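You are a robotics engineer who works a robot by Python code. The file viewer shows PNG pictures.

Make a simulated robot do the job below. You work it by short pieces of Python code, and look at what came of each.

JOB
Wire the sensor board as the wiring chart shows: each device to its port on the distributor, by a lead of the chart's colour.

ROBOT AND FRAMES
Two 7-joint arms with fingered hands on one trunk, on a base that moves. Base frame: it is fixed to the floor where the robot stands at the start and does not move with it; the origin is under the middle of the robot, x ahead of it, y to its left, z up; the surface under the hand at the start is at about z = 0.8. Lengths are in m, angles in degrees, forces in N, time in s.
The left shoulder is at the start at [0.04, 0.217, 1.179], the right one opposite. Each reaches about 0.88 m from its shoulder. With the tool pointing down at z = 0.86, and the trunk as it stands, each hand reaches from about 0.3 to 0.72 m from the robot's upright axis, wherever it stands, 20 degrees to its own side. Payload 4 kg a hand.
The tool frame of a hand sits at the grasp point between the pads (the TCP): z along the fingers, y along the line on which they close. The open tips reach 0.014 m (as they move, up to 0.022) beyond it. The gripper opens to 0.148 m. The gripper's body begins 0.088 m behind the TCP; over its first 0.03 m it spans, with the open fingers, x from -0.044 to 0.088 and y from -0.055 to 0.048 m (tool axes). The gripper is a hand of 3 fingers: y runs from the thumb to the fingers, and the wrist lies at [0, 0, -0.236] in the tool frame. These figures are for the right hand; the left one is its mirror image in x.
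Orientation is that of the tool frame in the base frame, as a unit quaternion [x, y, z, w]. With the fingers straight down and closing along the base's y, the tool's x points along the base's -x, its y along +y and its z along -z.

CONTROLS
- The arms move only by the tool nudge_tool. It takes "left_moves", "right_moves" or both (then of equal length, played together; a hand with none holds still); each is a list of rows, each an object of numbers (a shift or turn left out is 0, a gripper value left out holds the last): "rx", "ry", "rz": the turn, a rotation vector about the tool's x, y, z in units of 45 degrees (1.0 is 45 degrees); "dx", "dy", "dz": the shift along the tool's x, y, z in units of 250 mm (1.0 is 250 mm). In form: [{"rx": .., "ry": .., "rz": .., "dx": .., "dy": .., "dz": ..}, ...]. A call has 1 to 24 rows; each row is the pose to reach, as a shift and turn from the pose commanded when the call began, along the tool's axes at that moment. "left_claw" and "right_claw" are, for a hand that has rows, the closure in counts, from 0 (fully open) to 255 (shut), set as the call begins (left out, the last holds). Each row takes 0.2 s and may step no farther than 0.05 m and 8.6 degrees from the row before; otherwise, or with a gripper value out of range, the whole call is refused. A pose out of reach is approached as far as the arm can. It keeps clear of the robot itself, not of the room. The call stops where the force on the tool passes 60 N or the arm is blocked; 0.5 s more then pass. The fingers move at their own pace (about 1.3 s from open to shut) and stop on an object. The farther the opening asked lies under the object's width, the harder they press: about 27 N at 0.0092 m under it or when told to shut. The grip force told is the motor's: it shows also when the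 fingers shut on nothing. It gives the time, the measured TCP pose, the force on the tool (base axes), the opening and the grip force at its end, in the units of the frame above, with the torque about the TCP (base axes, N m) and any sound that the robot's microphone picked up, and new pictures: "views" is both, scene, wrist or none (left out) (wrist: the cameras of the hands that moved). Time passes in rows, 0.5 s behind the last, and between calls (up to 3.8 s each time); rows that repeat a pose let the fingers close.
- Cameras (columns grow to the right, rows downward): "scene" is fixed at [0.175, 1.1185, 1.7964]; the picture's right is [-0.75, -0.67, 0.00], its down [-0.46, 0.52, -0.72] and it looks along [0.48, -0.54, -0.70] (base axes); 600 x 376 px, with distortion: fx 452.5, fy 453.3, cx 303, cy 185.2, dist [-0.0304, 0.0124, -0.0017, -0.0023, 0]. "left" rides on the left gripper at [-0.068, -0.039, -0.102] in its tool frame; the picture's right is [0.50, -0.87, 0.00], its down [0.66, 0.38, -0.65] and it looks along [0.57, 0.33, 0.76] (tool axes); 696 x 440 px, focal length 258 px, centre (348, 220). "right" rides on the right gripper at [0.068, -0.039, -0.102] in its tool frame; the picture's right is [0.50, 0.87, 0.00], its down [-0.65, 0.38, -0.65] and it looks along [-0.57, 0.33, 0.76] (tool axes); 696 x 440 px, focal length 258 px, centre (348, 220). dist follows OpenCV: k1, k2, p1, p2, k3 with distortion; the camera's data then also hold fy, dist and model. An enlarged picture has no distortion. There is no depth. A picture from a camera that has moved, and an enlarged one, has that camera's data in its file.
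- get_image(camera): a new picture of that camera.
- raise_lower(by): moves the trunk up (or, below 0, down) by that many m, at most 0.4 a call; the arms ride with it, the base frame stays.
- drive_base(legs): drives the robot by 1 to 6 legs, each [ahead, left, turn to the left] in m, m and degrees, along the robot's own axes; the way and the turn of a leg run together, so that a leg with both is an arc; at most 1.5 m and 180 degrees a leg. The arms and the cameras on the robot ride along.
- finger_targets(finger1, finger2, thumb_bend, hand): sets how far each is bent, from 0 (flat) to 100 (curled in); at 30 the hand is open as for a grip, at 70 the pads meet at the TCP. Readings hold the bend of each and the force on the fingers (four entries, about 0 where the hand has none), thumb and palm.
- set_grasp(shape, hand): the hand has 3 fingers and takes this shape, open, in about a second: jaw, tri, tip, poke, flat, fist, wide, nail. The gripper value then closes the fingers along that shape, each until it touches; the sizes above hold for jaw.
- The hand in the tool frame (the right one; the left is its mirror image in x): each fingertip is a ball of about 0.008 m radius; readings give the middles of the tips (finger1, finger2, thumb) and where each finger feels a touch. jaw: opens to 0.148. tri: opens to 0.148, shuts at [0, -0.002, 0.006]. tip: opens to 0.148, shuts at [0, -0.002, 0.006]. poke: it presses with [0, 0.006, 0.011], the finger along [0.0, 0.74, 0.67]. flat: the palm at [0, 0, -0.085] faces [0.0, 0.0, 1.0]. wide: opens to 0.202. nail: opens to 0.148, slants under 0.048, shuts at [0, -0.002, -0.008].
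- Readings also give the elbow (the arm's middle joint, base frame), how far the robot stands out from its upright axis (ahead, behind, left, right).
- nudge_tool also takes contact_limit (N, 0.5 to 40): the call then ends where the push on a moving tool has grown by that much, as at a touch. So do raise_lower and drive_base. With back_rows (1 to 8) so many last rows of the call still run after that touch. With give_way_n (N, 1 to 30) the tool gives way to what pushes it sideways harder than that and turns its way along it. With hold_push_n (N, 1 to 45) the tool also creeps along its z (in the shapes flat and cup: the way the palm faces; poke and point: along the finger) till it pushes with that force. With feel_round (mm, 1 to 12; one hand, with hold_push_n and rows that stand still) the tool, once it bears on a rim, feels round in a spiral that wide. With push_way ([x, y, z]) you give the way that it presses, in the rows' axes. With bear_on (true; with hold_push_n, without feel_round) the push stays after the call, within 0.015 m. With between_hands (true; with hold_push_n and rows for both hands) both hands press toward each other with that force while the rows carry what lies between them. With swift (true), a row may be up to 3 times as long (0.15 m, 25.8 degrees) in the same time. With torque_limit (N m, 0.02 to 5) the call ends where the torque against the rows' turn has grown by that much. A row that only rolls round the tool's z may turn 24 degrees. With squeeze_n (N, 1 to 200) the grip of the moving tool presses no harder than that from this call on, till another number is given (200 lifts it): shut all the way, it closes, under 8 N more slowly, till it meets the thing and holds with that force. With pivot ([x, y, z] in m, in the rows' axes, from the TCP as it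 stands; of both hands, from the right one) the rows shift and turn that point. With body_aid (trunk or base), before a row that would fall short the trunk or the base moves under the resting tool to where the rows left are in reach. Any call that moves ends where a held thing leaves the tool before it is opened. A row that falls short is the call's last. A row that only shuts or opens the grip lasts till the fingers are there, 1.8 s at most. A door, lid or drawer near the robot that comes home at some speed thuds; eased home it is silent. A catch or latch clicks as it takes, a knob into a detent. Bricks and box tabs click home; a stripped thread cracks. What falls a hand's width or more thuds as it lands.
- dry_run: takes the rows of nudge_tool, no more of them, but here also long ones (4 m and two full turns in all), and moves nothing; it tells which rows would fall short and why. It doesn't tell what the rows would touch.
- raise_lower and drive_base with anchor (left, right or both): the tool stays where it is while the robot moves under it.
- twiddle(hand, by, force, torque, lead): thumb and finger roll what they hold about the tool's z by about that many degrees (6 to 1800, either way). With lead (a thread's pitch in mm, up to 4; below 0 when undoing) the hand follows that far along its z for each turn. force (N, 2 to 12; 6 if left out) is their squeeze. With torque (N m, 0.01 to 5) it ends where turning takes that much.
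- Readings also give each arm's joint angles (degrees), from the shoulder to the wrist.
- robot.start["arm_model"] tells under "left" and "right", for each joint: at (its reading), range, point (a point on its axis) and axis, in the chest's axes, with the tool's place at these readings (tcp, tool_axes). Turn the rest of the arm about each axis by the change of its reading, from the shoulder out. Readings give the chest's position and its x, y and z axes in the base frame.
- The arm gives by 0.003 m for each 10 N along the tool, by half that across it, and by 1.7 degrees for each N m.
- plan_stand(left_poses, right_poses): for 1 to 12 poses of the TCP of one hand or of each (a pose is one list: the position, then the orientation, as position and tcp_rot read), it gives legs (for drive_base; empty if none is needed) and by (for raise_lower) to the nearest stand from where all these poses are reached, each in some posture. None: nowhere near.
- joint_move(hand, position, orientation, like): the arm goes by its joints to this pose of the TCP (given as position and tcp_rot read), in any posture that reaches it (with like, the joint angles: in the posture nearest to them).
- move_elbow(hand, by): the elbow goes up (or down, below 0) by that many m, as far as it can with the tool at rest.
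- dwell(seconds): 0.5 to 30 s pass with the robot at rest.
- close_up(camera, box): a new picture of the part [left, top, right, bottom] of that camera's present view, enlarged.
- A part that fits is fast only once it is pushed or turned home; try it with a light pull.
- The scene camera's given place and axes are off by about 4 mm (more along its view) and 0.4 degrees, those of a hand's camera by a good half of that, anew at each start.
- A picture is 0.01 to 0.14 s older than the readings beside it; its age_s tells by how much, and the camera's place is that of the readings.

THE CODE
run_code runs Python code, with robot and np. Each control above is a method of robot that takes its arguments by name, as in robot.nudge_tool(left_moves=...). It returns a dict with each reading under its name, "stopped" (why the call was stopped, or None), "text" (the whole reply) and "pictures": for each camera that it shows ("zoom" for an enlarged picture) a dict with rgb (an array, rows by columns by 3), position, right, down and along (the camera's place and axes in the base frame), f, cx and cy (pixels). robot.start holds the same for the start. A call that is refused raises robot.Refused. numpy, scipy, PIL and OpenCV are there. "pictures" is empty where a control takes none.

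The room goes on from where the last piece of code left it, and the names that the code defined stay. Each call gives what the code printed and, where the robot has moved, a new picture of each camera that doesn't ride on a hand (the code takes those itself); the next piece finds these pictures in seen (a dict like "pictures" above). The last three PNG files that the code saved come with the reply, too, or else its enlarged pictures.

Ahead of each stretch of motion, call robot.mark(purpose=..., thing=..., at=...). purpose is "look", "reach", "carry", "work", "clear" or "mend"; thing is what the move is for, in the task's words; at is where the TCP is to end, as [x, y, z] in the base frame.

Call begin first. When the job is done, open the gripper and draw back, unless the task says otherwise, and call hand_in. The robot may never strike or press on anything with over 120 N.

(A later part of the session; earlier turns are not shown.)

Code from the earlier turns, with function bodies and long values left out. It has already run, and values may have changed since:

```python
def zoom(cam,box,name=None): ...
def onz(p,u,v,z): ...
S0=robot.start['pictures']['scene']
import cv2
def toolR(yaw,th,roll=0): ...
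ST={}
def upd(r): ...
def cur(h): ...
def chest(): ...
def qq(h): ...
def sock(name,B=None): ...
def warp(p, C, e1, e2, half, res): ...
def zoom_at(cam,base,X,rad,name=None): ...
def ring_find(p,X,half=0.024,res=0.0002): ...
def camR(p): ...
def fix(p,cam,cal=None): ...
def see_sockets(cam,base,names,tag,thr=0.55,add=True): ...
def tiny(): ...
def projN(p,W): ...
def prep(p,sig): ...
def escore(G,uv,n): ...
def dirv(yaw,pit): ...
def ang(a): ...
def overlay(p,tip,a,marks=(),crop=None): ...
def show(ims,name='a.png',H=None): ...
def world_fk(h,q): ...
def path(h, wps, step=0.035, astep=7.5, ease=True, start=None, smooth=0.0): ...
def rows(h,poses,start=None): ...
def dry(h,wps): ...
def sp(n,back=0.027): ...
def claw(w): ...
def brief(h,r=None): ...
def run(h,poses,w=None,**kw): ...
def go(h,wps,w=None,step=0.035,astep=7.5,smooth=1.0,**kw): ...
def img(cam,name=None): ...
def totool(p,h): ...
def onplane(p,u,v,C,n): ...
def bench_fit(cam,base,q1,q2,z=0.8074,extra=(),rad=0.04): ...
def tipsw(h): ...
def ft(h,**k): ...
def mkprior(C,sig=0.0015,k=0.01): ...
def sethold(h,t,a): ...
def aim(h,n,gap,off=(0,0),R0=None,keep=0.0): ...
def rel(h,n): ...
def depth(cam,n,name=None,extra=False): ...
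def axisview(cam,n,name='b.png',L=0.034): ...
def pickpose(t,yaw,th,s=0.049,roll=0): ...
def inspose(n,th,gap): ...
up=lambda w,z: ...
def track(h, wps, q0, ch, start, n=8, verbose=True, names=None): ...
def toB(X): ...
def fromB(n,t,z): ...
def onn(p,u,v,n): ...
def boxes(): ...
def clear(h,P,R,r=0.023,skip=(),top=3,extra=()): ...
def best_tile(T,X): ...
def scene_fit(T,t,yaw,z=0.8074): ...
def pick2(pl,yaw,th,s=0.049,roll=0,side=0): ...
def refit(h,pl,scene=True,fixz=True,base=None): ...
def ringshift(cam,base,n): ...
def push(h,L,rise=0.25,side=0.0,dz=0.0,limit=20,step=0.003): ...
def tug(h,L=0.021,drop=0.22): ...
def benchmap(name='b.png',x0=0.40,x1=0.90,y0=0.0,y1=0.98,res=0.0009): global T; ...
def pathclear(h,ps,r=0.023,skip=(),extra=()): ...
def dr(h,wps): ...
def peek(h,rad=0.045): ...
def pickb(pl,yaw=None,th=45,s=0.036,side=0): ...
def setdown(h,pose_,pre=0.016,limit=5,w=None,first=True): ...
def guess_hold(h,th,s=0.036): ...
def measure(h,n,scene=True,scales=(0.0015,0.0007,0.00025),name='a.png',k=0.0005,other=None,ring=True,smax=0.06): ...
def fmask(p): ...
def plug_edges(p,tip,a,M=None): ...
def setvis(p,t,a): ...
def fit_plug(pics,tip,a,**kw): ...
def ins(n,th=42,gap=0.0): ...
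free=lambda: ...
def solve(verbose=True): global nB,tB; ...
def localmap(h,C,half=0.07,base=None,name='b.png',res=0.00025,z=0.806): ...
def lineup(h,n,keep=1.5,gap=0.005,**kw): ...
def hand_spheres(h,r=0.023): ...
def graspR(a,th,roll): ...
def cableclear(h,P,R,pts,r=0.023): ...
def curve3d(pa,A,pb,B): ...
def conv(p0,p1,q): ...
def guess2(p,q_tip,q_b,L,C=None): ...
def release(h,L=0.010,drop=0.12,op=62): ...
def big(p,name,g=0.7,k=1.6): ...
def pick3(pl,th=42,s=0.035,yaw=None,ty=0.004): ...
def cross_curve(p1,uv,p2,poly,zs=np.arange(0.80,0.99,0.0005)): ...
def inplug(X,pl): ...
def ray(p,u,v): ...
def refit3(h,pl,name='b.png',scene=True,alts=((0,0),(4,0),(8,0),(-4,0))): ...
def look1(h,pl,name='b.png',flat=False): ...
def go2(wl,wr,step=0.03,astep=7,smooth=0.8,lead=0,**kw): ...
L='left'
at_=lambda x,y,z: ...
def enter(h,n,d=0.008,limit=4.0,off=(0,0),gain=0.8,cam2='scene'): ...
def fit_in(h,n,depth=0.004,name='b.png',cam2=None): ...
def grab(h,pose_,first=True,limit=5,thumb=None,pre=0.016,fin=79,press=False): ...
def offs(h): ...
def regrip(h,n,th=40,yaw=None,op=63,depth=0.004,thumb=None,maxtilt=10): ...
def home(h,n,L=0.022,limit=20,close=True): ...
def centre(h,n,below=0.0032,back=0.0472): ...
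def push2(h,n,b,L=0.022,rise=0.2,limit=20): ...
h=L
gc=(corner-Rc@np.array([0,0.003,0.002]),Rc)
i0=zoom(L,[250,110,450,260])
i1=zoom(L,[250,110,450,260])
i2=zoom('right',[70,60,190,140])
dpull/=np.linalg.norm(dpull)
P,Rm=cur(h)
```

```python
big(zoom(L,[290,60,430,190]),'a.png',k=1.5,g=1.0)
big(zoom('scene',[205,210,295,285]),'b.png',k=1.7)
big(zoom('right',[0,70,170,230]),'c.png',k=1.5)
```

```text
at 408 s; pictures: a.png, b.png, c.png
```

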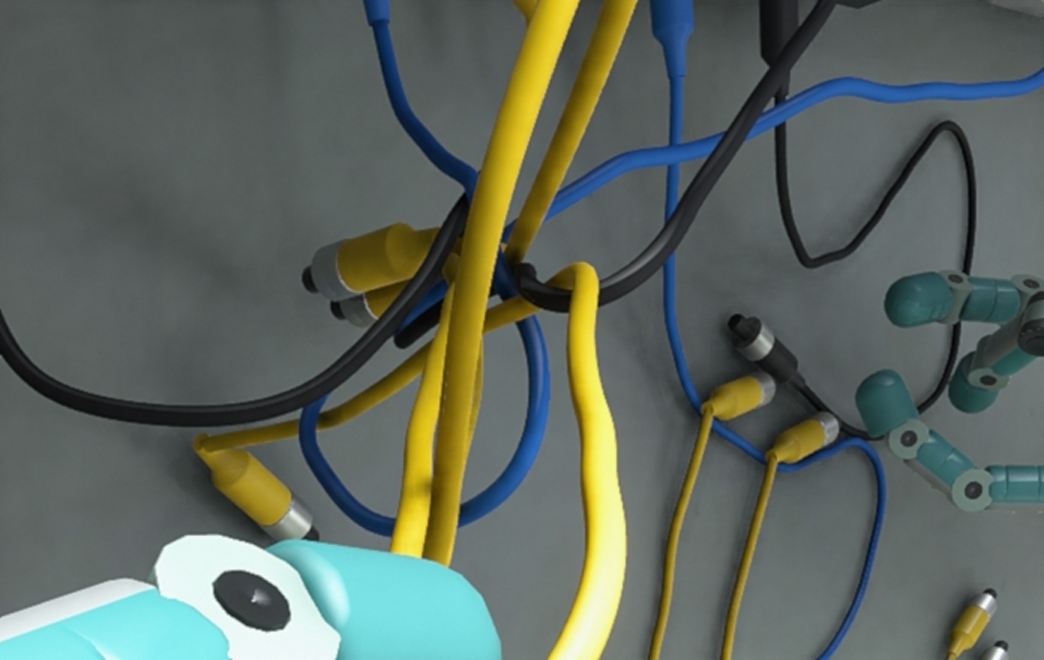

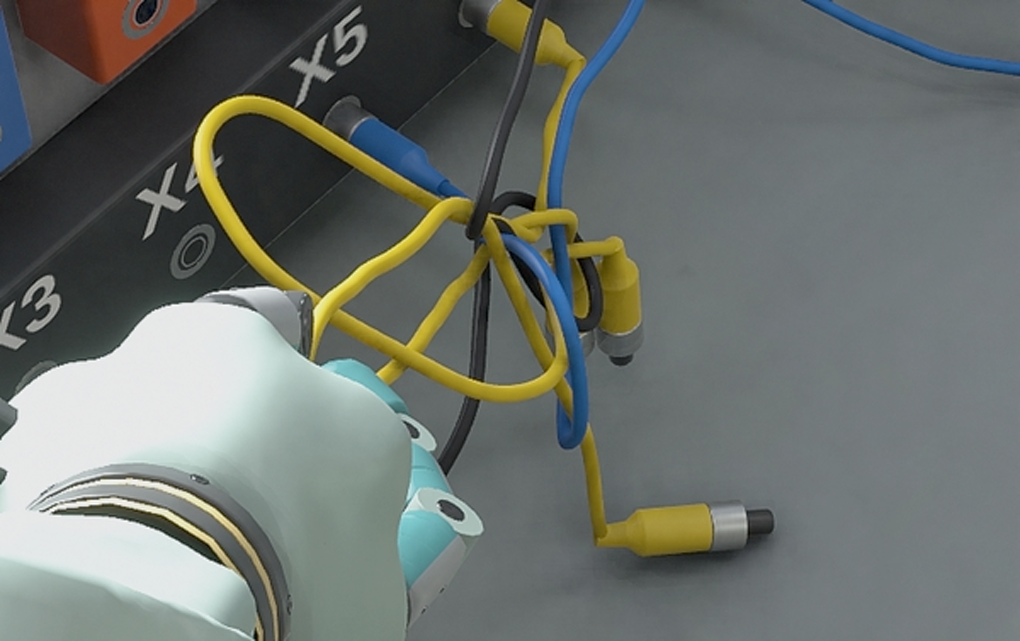

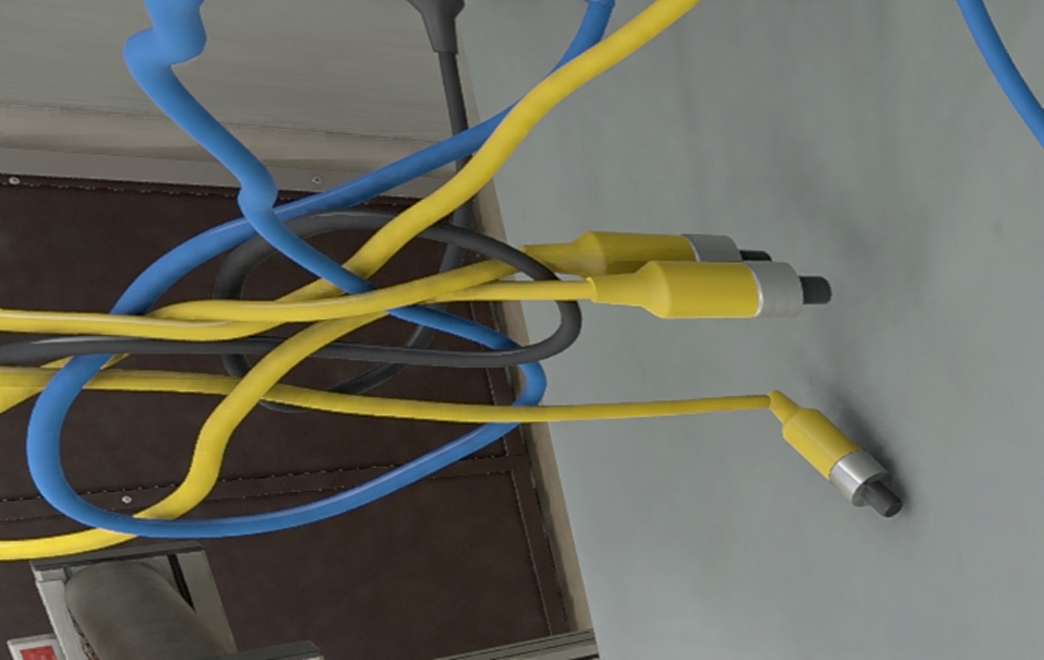

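```python
def gaps(names,cam='scene',name='c.png',H=150):
    ims=[axisview(cam,n,None)[:,:420] for n in names]
    for im,n in zip(ims,names): 
        im=np.ascontiguousarray(im)
    ims=[cv2.putText(np.ascontiguousarray(im),n,(330,270),0,1.0,(255,255,0),2) for im,n in zip(ims,names)]; show(ims,name,H=H)
P,Rm=cur(h)
r=go(h,[(P+dpull*0.07,Rm)],step=0.015,contact_limit=3.0); print(ST['left_fingertips'])
big(zoom(L,[290,50,430,190]),'a.png',k=1.2,g=1.0); big(zoom('scene',[190,205,295,295]),'b.png',k=1.4); gaps(['D6','X5','X6','D8','X3'])
```

```text
left t=410.9 stop: stopped in row 5 (left hand): the force on the tool changed by as much as was asked; the commanded pose now lies on the row's line, as far along as the tool got P [0.6321 0.8311 1.0835] yaw/pit -51.8 7.0 F [0.7, -1.9, -2.4] w 0.0257 grip 0.0 ff [0.0, 0.0, 0.0, 0.0, 0.1, 0.0] q [106, 38, -85, 59, -72, 93, -81] el [0.2542, 0.9264, 1.1356]
   ! left joints allow a turn about the tool's z of: [90.0, -270.0]
   ! stopped in row 5 (left hand): the force on the tool changed by as much as was asked; the commanded pose now lies on the row's line, as far along as the tool got
[[-0.0065, 0.0003, 0.0008], [0.0064, -0.0012, 0.0012], [0.0003, 0.025, -0.0307]]
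at 414 s; pictures: scene, a.png, b.png, c.png
```

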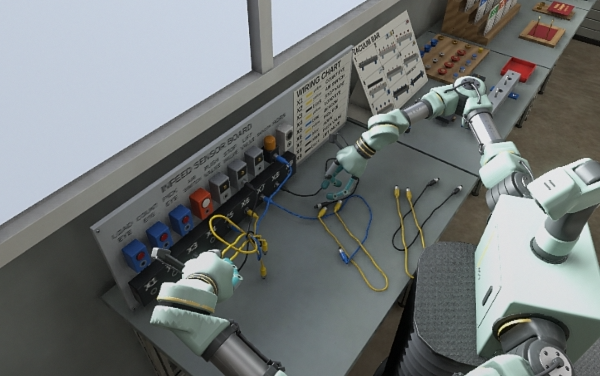

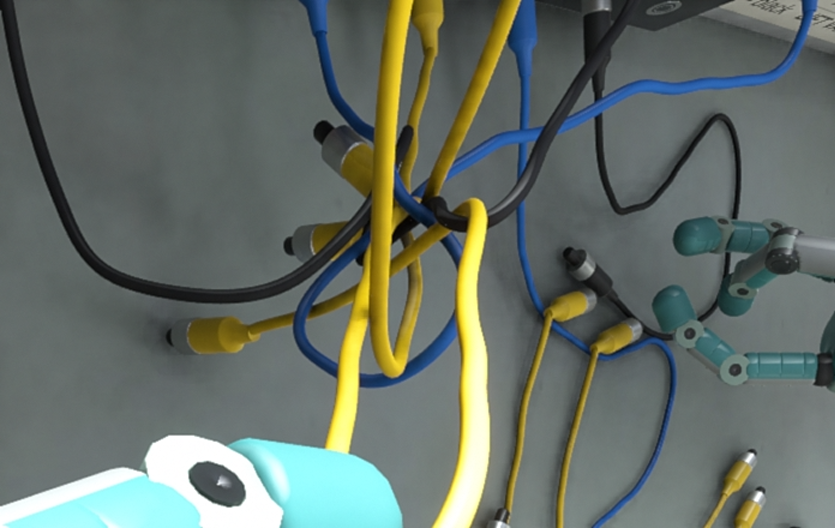

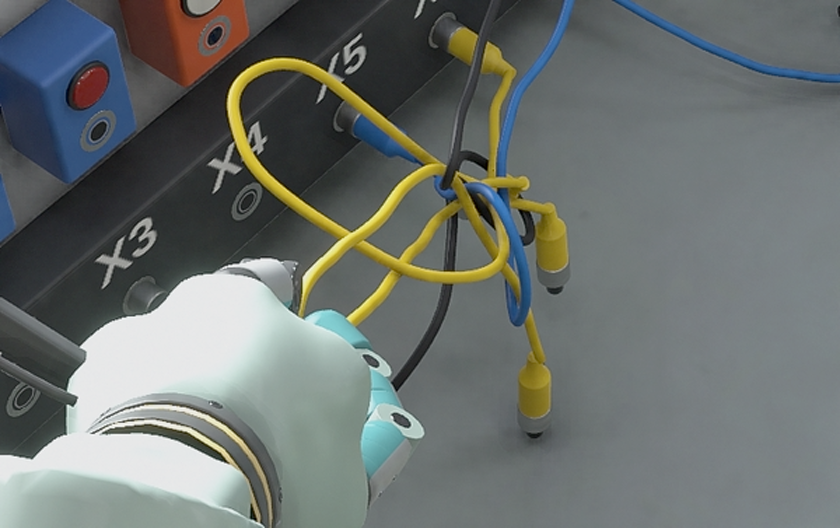

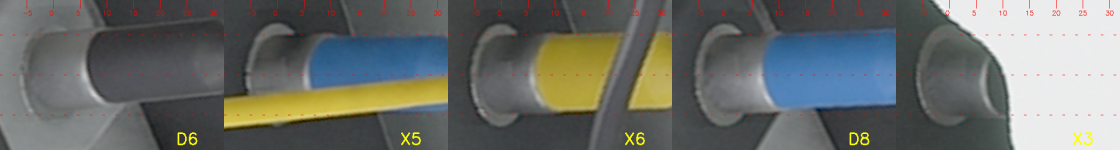

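```python
P,Rm=cur(h)
r=go(h,[(P+dpull*0.07,Rm)],step=0.015,contact_limit=4.5); print(ST['left_fingertips'])
big(zoom(L,[290,50,430,190]),'a.png',k=1.2,g=1.0); big(zoom('scene',[180,205,295,305]),'b.png',k=1.4); big(zoom('right',[0,50,170,230]),'c.png',k=1.2)
```

```text
left t=417.0 stop: stopped in row 4 (left hand): the force on the tool changed by as much as was asked; the commanded pose now lies on the row's line, as far along as the tool got P [0.6151 0.8534 1.1023] yaw/pit -51.7 7.0 F [2.0, -2.3, -2.1] w 0.0254 grip 0.1 ff [0.0, 0.0, 0.0, 0.1, 0.1, 0.0] q [109, 38, -86, 55, -73, 99, -86] el [0.2475, 0.9285, 1.1472]
   ! left joints allow a turn about the tool's z of: [80.0, -280.0]
   ! stopped in row 4 (left hand): the force on the tool changed by as much as was asked; the commanded pose now lies on the row's line, as far along as the tool got
[[-0.0065, 0.0003, 0.0008], [0.0064, -0.0012, 0.0012], [0.0004, 0.0246, -0.0294]]
at 419 s; pictures: scene, a.png, b.png, c.png
```

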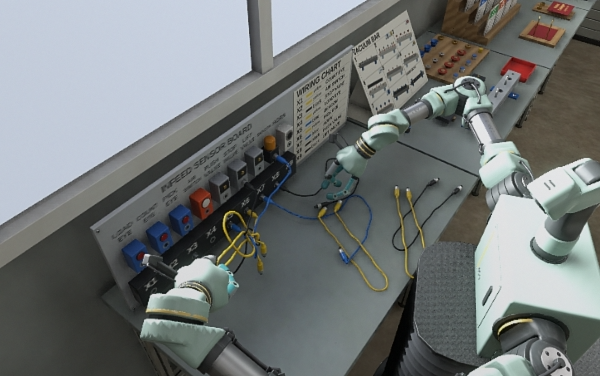

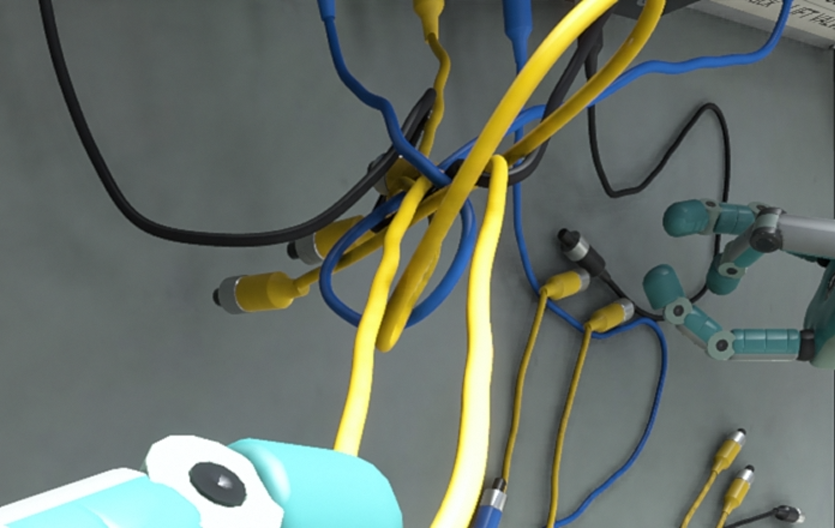

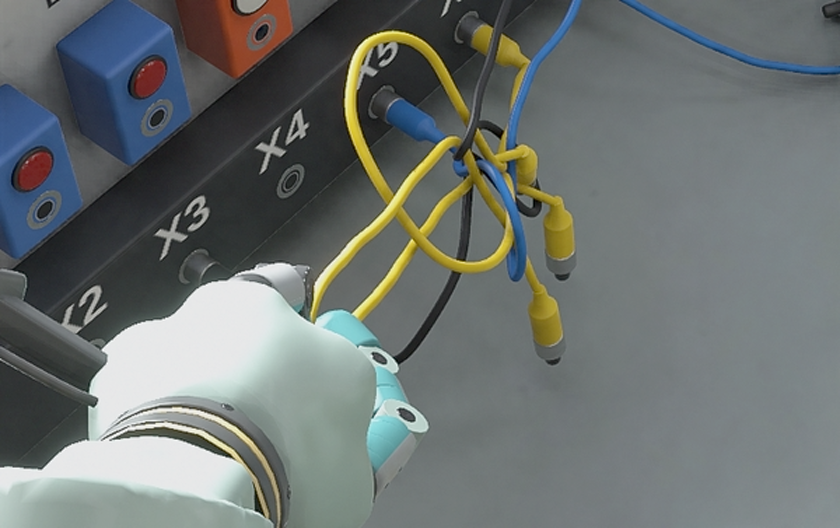

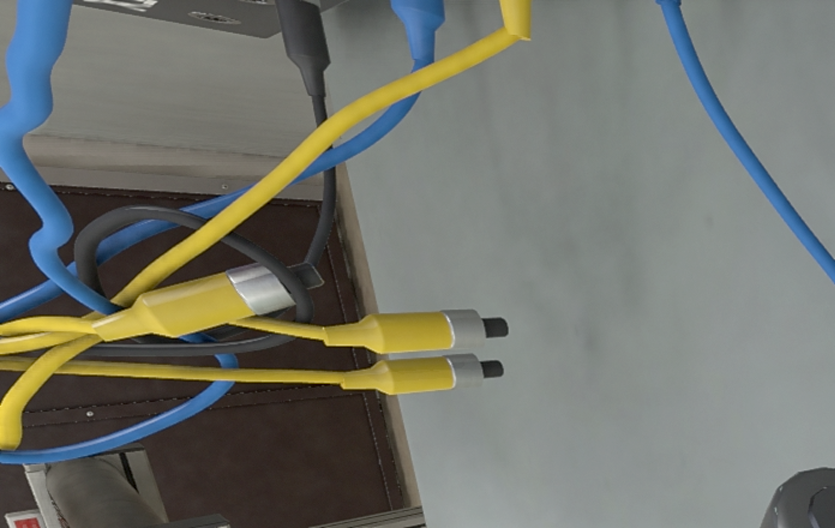

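```python
gaps(['D6','X5','X6','D8','X3'])
P,Rm=cur(h); d2=np.array([-0.85,0.1,0.5]); d2/=np.linalg.norm(d2)
if dr(h,[(P+d2*0.09,Rm)]):
    r=go(h,[(P+d2*0.09,Rm)],step=0.015,contact_limit=4.0); print(ST['left_fingertips'])
big(zoom(L,[290,20,470,190]),'a.png',k=1.2,g=1.0); big(zoom('scene',[180,205,295,305]),'b.png',k=1.4)
```

```text
every row is in reach
left t=421.8 stop: stopped in row 2 (left hand): the force on the tool changed by as much as was asked; the commanded pose now lies on the row's line, as far along as the tool got P [0.6064 0.8559 1.1054] yaw/pit -51.7 7.0 F [1.8, -2.7, -2.7] w 0.026 grip 0.0 ff [0.1, 0.0, 0.0, 0.1, 0.0, 0.0] q [110, 40, -86, 58, -73, 99, -85] el [0.2362, 0.9318, 1.1465]
   ! left joints allow a turn about the tool's z of: [80.0, -280.0]
   ! stopped in row 2 (left hand): the force on the tool changed by as much as was asked; the commanded pose now lies on the row's line, as far along as the tool got
[[-0.0065, 0.0003, 0.0008], [0.0064, -0.0012, 0.0012], [0.0006, 0.0248, -0.0306]]
at 423 s; pictures: scene, c.png, a.png, b.png
```

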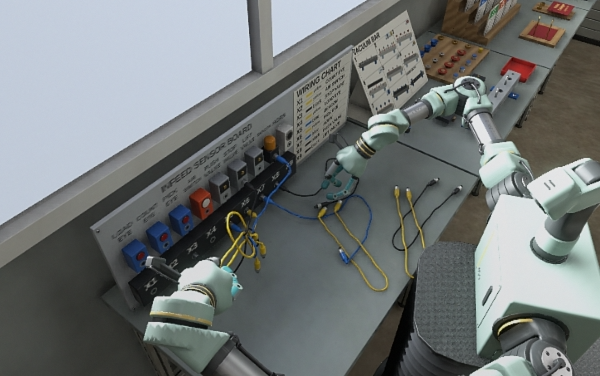

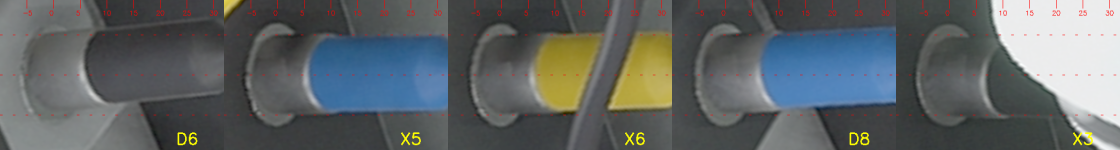

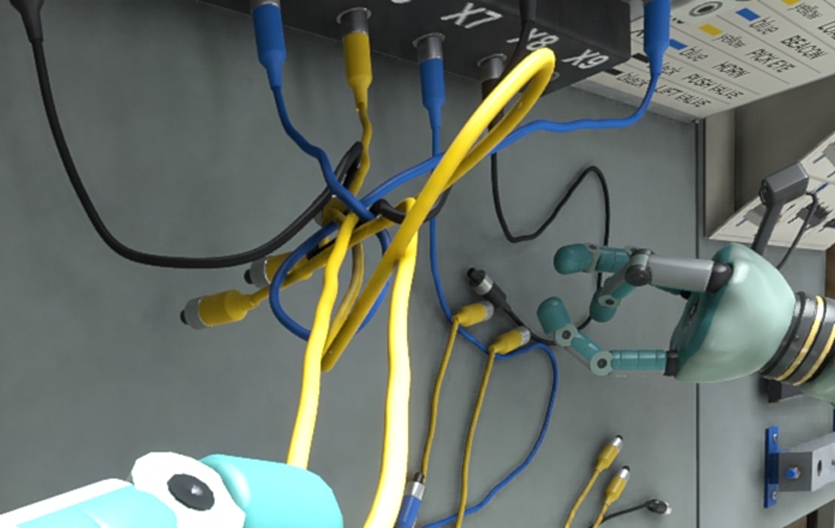

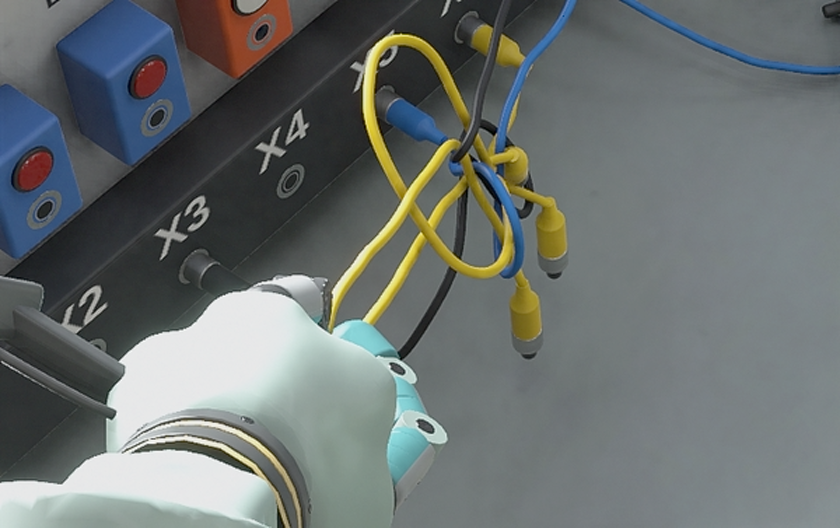

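```python
P,Rm=cur(h); d3=np.array([-0.72,0.35,0.6]); d3/=np.linalg.norm(d3)
r=go(h,[(P+d3*0.05,Rm)],step=0.0125,contact_limit=7.0); print(ST['left_fingertips'])
big(zoom(L,[290,20,470,190]),'a.png',k=1.2,g=1.0); big(zoom('scene',[180,205,295,305]),'b.png',k=1.4); gaps(['D6','X5','X6','D8','X3'])
```

```text
left t=427.6 stop: None P [0.5703 0.8732 1.1373] yaw/pit -51.6 7.0 F [1.8, -1.5, -2.1] w 0.0264 grip 0.1 ff [0.0, 0.1, 0.0, 0.0, 0.0, 0.0] q [114, 43, -86, 57, -74, 105, -87] el [0.2113, 0.9338, 1.1631]
   ! left joints allow a turn about the tool's z of: [80.0, -280.0]
[[-0.0065, 0.0003, 0.0008], [0.0079, -0.0012, 0.0025], [0.0006, 0.0248, -0.0306]]
at 431 s; pictures: scene, a.png, b.png, c.png
```

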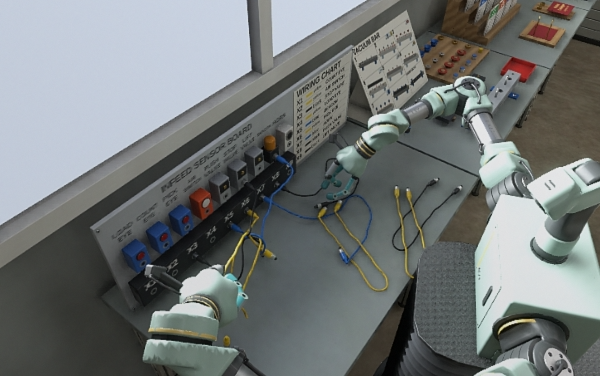

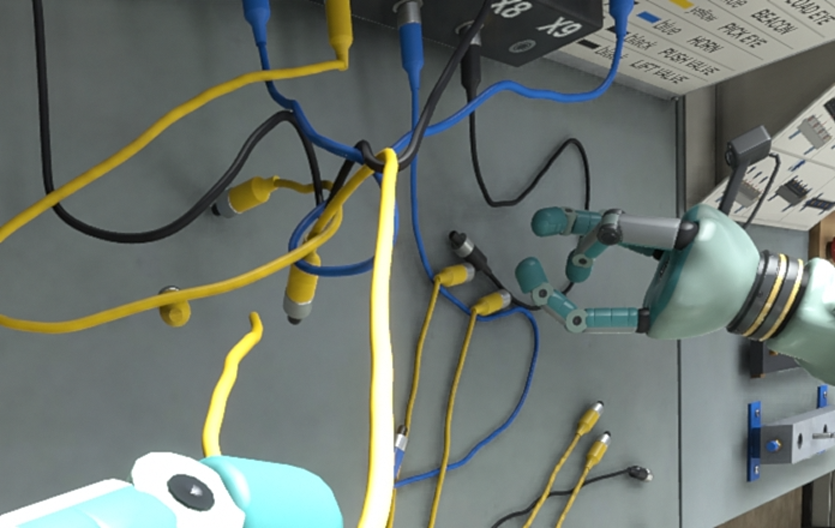

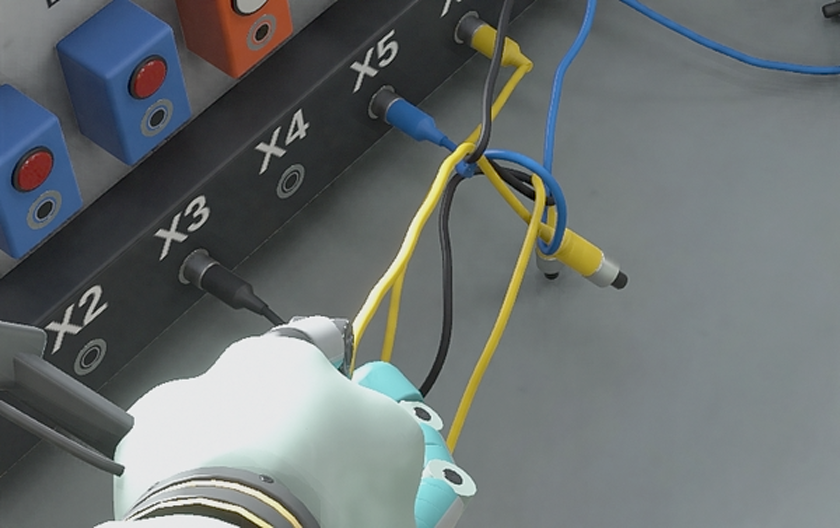

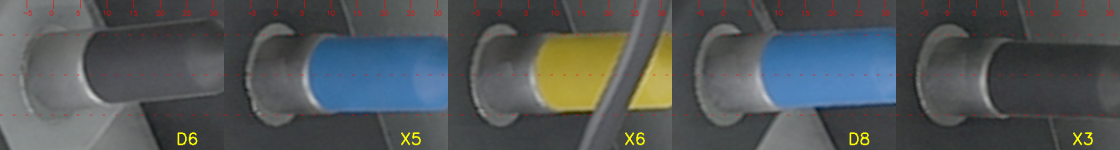

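```python
big(zoom(L,[270,60,420,200]),'a.png',k=1.2,g=1.0); img('scene','b.png'); img('right','c.png')
```

```text
at 436 s; pictures: a.png, b.png, c.png
```

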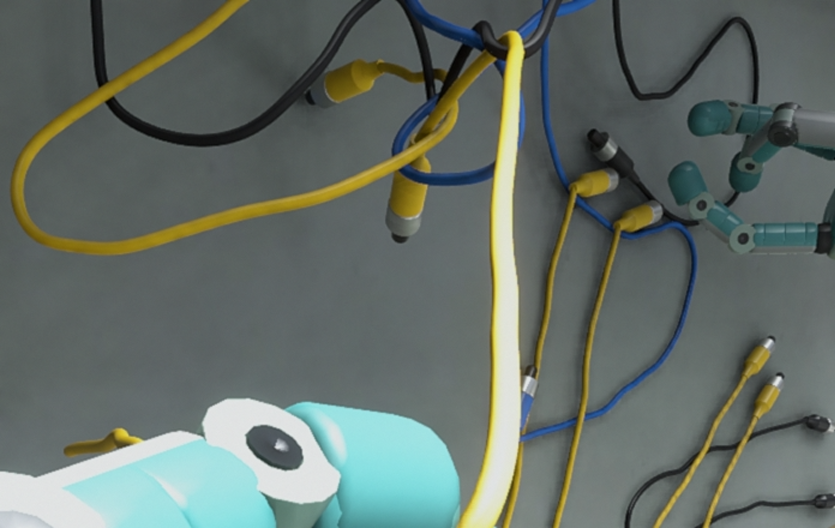

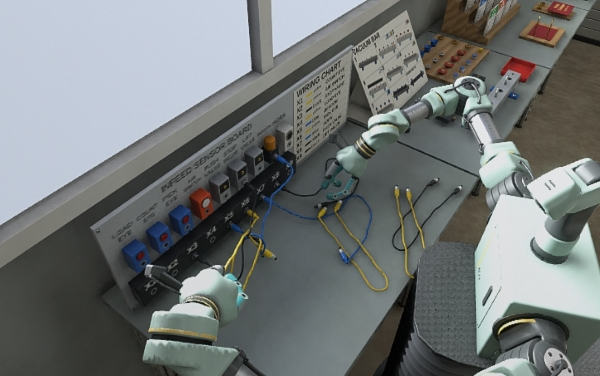

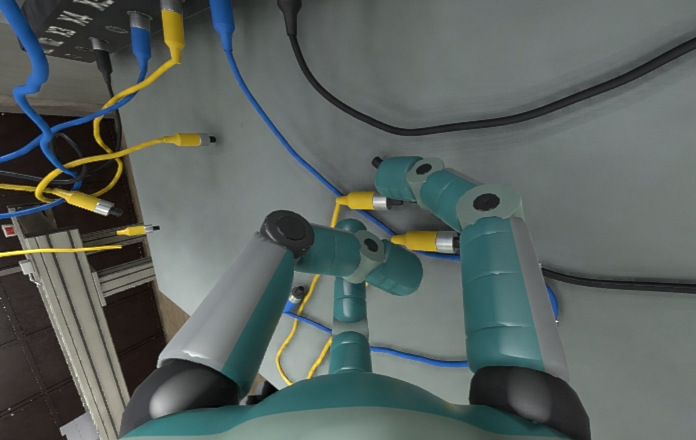

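```python
P,Rm=cur(h); d4=np.array([-0.8,0.2,0.55]); d4/=np.linalg.norm(d4)
if dr(h,[(P+d4*0.16,Rm)]):
    r=go(h,[(P+d4*0.09,Rm)],step=0.015,contact_limit=7.0); print(ST['left_fingertips'])
big(zoom(L,[270,40,470,210]),'a.png',k=1.2,g=1.0); big(zoom('scene',[180,205,295,305]),'b.png',k=1.2); gaps(['D6','X5','X6','D8','X3'])
```

```text
every row is in reach
left t=444.5 stop: None P [0.4977 0.8913 1.1877] yaw/pit -51.7 6.9 F [1.5, -1.5, -2.7] w 0.0263 grip 0.1 ff [0.0, 0.0, 0.0, 0.0, 0.0, 0.0] q [121, 49, -88, 60, -77, 116, -89] el [0.1652, 0.9474, 1.1816]
   ! left joints allow a turn about the tool's z of: [80.0, -270.0]
[[-0.0065, 0.0003, 0.0008], [0.0079, -0.0012, 0.0025], [0.0006, 0.0248, -0.0306]]
at 448 s; pictures: scene, a.png, b.png, c.png
```

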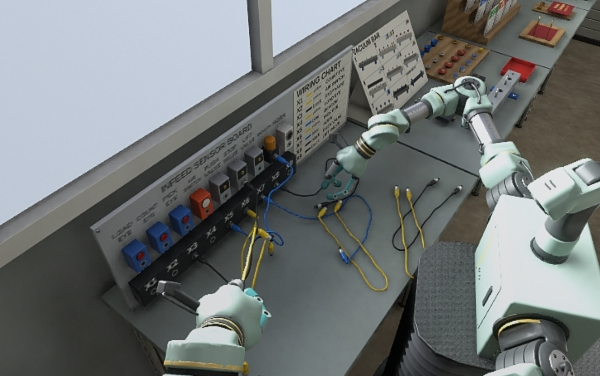

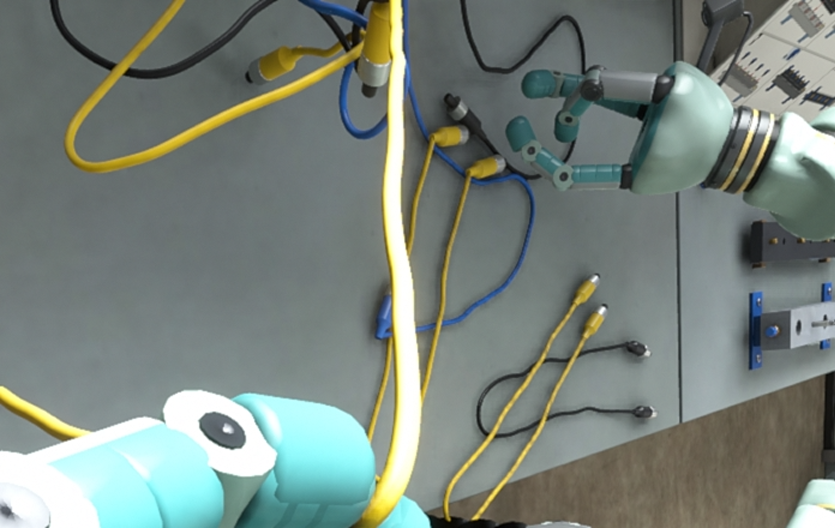

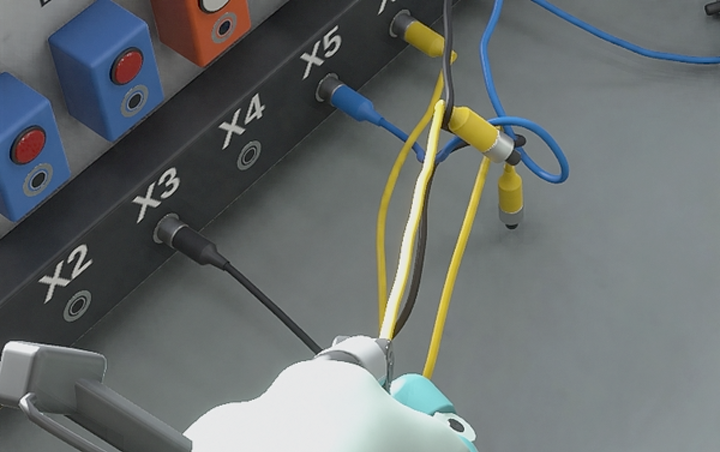

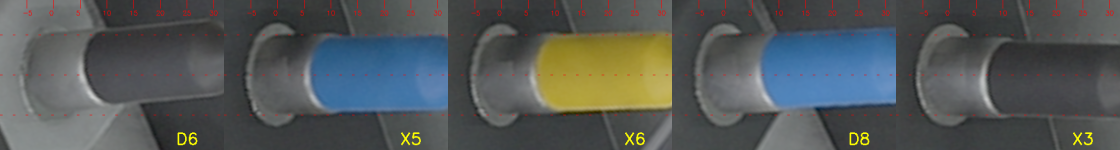

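```python
P,Rm=cur(h)
wps=[(np.array([0.49,0.87,1.09]),Rm),(np.array([0.465,0.872,0.97]),Rm),(np.array([0.445,0.885,0.885]),Rm)]
if dr(h,wps+[(np.array([0.37,0.95,0.88]),Rm)]):
    r=go(h,wps,step=0.02)
img(L,'a.png'); benchmap('b.png',0.33,0.92,0.35,1.05,res=0.0008); big(zoom('right',[0,20,300,250]),'c.png',k=1.1)
```

```text
every row is in reach
left t=456.9 stop: None P [0.4453 0.8835 0.8852] yaw/pit -51.7 7.0 F [-0.3, 0.1, 0.3] w 0.0263 grip 0.1 ff [0.0, 0.0, 0.0, 0.0, 0.0, 0.0] q [85, 72, -86, 96, -66, 74, -88] el [0.0531, 0.9757, 1.0351]
   ! left joints allow a turn about the tool's z of: [80.0, -280.0]
at 462 s; pictures: scene, a.png, b.png, c.png
```

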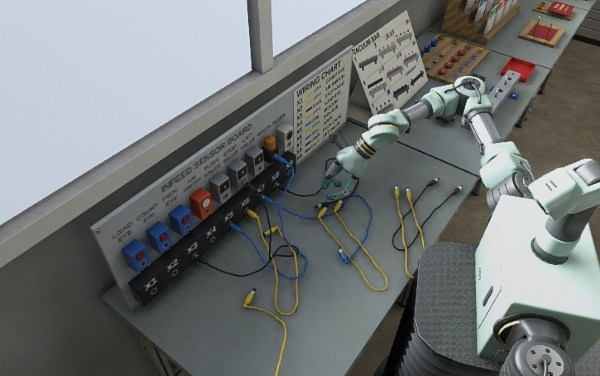

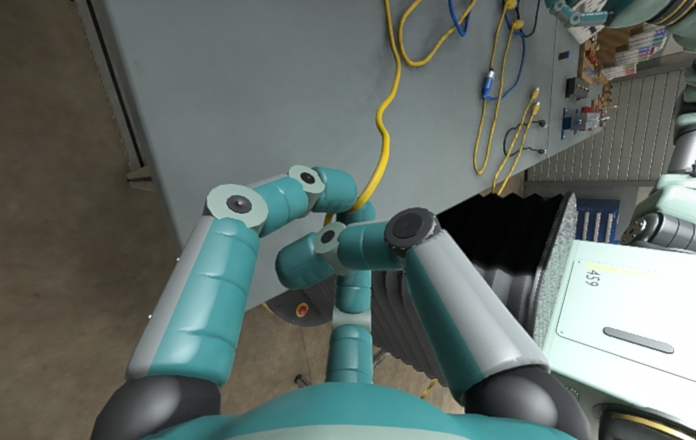

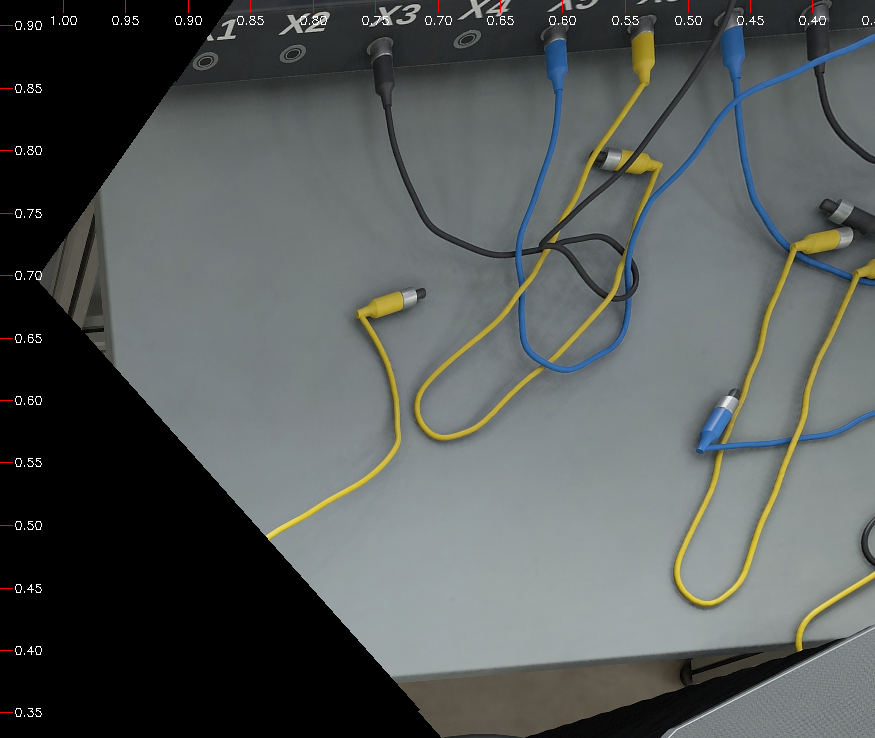

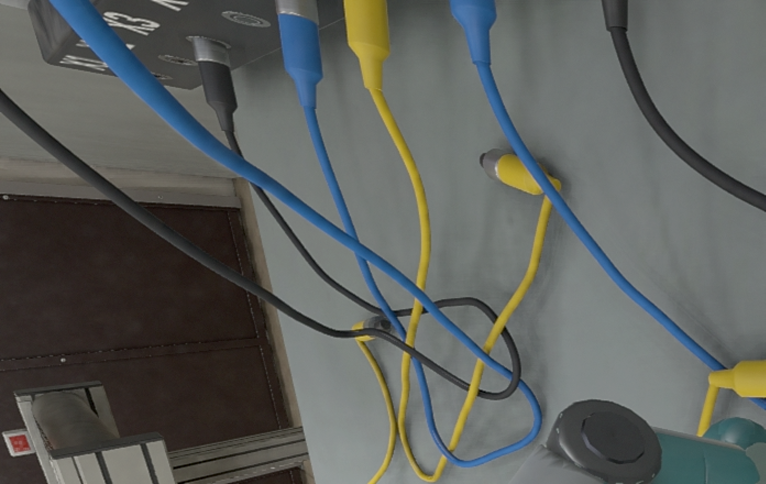

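```python
big(zoom(L,[230,190,480,440]),'a.png',k=1.2,g=0.8); big(zoom('scene',[200,280,350,376]),'b.png',k=1.2); print(ST['left_force'])
bl=fix(img(L),L)
for uv in ((432,385),(428,398)): print([onz(bl,*uv,z) for z in (0.80,0.7,0.6)])
print(onz(bl,250,307,0.8),onz(bl,440,212,0.8),onz(bl,180,255,0.8),onz(bl,110,20,0.8))
```

```text
[-0.3, 0.1, 0.3]
[array([0.1095, 0.6427, 0.8   ]), array([-0.0872,  0.4611,  0.7   ]), array([-0.2839,  0.2795,  0.6   ])]
[array([0.0939, 0.6552, 0.8   ]), array([-0.1114,  0.4805,  0.7   ]), array([-0.3168,  0.3058,  0.6   ])]
[0.3664 0.9072 0.8   ] [0.3904 0.6214 0.8   ] [0.4171 0.9432 0.8   ] [0.5397 0.952  0.8   ]
at 462 s; pictures: a.png, b.png
```

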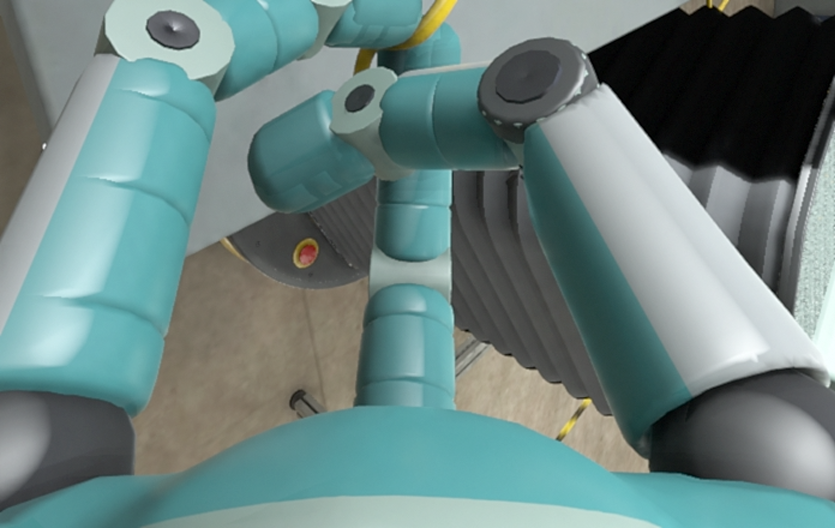

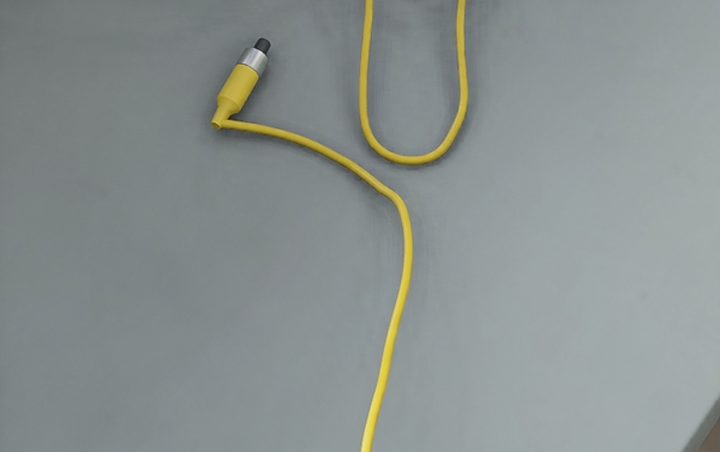

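```python
P,Rm=cur(h)
wps=[(np.array([0.48,0.875,1.02]),Rm),(np.array([0.58,0.87,1.085]),Rm),(np.array([0.66,0.87,1.085]),Rm)]
robot.mark(purpose='carry',thing='freed yellow lead to a clear spot on the bench',at=[0.47,0.87,0.83])
if dr(h,wps): r=go(h,wps,step=0.018)
img(L,'a.png'); big(zoom('right',[0,100,300,330]),'c.png',k=1.0)
```

```text
every row is in reach
left t=467.4 stop: None P [0.6604 0.87   1.0842] yaw/pit -51.7 7.0 F [0.0, -0.5, -0.5] w 0.0264 grip 0.0 ff [0.0, 0.1, 0.0, 0.0, 0.0, 0.0] q [107, 28, -89, 33, -74, 107, -100] el [0.3048, 0.8891, 1.1459]
   ! left joints allow a turn about the tool's z of: [70.0, -280.0]
at 469 s; pictures: scene, a.png, c.png
```

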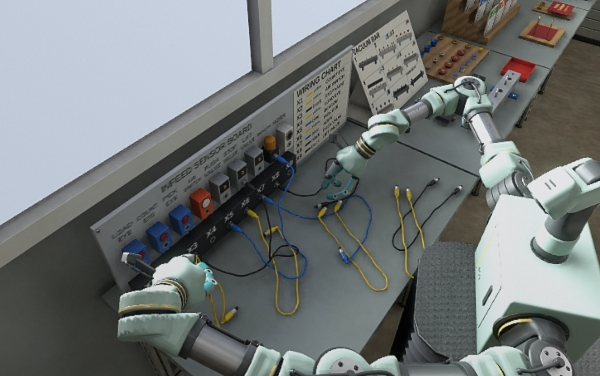

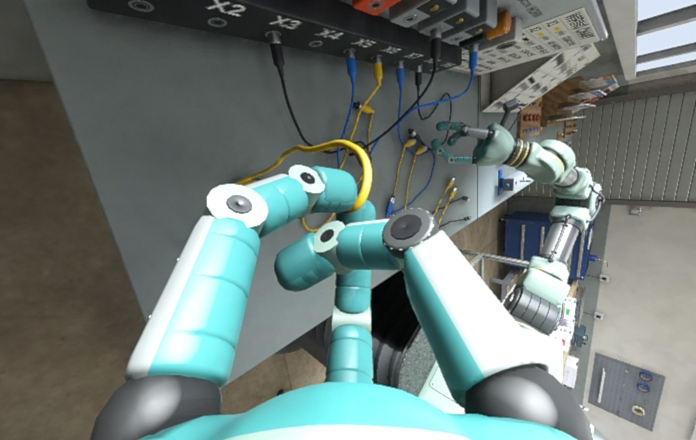

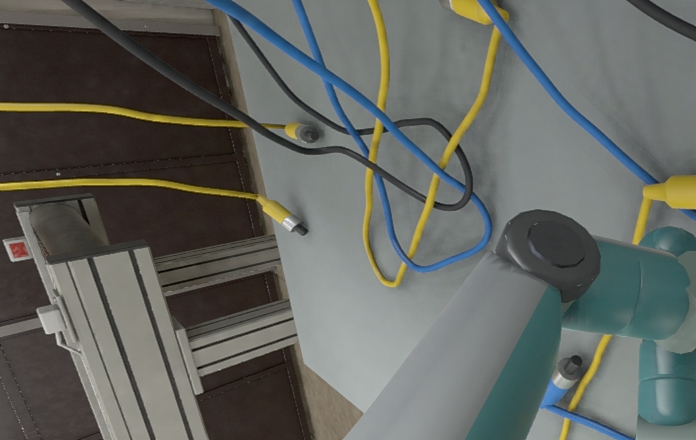

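```python
P,Rm=cur(h)
wps=[(np.array([0.58,0.872,1.088]),Rm),(np.array([0.50,0.875,1.05]),Rm),(np.array([0.435,0.875,0.96]),toolR(-45,46)),(np.array([0.425,0.87,0.88]),toolR(-40,42)),(np.array([0.435,0.865,0.828]),toolR(-40,40))]
if dr(h,wps): r=go(h,wps,step=0.02)
img(L,'a.png'); benchmap('b.png',0.36,0.92,0.35,1.0,res=0.0008)
```

```text
every row is in reach
left t=476.0 stop: None P [0.4346 0.8658 0.8293] yaw/pit -40.0 -4.8 F [0.4, -0.4, 1.0] w 0.0256 grip 0.1 ff [0.1, 0.1, 0.0, 0.0, 0.0, 0.0] q [86, 75, -93, 111, -84, 60, -57] el [0.0342, 0.9791, 1.0404]
   ! left joints allow a turn about the tool's z of: [110.0, -230.0]
at 476 s; pictures: scene, a.png, b.png
```

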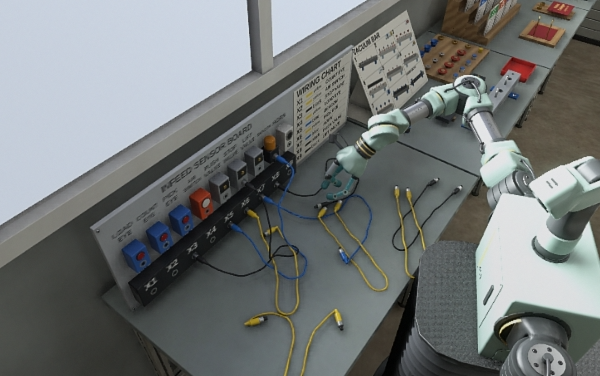

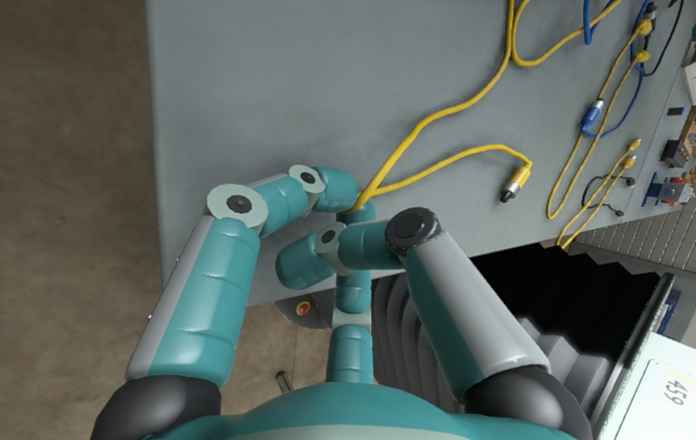

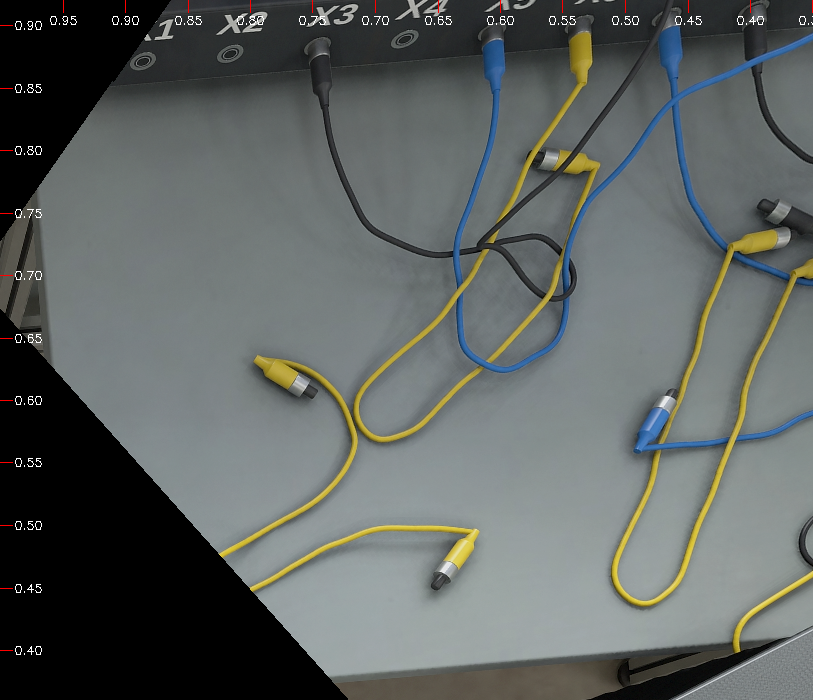

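```python
P,Rm=cur(h)
far=(np.array([0.385,1.04,0.84]),Rm)
if dr(h,[far]): r=go(h,[far],step=0.022)
benchmap('b.png',0.36,0.92,0.45,1.0,res=0.0008); img(L,'a.png')
```

```text
every row is in reach
left t=478.6 stop: None P [0.385  1.0417 0.8402] yaw/pit -40.0 -4.8 F [0.1, -0.2, 0.7] w 0.0266 grip 0.1 ff [0.0, 0.0, 0.0, 0.0, 0.1, 0.0] q [86, 75, -90, 73, -76, 87, -102] el [0.0342, 0.9791, 1.0404]
   ! left joints allow a turn about the tool's z of: [70.0, -270.0]
at 479 s; pictures: scene, b.png, a.png
```

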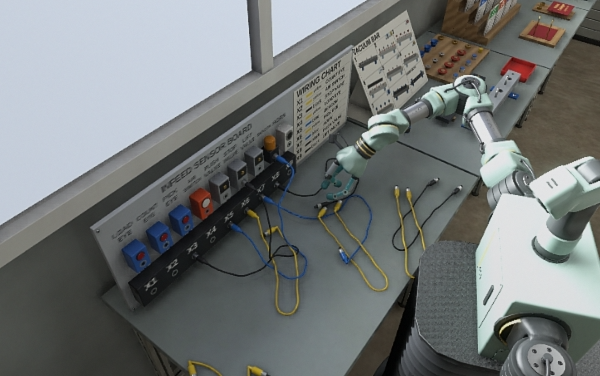

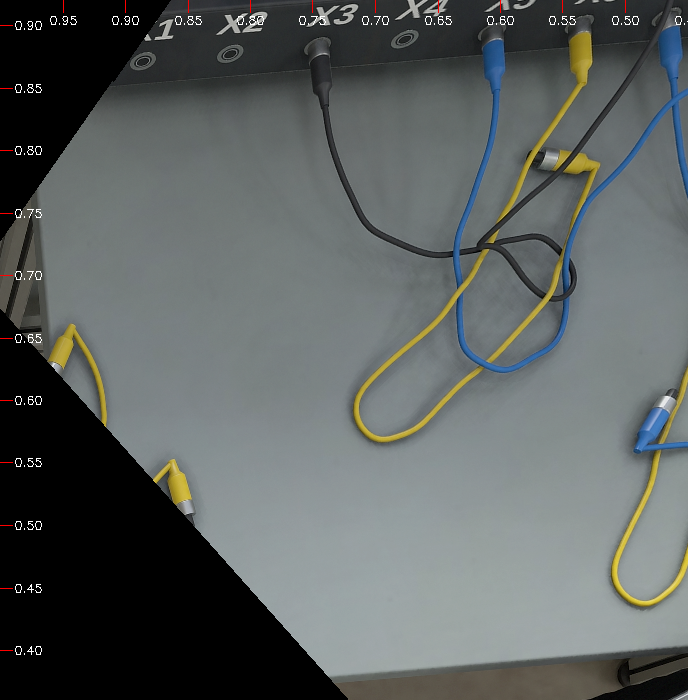

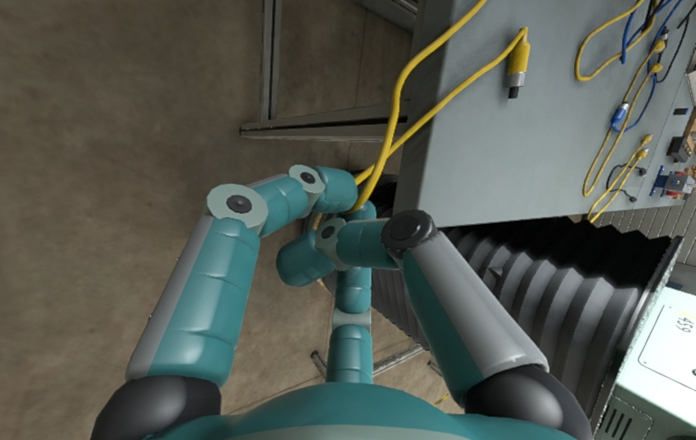

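```python
P,Rm=cur(h)
robot.mark(purpose='mend',thing='yellow lead back from the bench edge, plugs pointing at the board',at=[0.43,0.85,0.83])
wps=[(np.array([0.44,0.96,0.97]),toolR(-30,48)),(np.array([0.54,0.88,1.12]),toolR(-12,58)),(np.array([0.645,0.85,1.20]),toolR(0,62))]
if dr(h,wps): r=go(h,wps,step=0.024)
img(L,'a.png'); big(zoom('right',[0,60,300,300]),'c.png',k=1.0)
```

```text
every row is in reach
left t=484.3 stop: None P [0.6461 0.8474 1.1963] yaw/pit -0.0 16.6 F [-0.1, -0.5, 0.5] w 0.0253 grip 0.1 ff [0.0, 0.1, 0.0, 0.1, 0.0, 0.0] q [118, 44, -83, 92, -114, 69, 10] el [0.2011, 0.9333, 1.187]
   ! left joints allow a turn about the tool's z of: [180.0, -190.0]
at 485 s; pictures: scene, a.png, c.png
```

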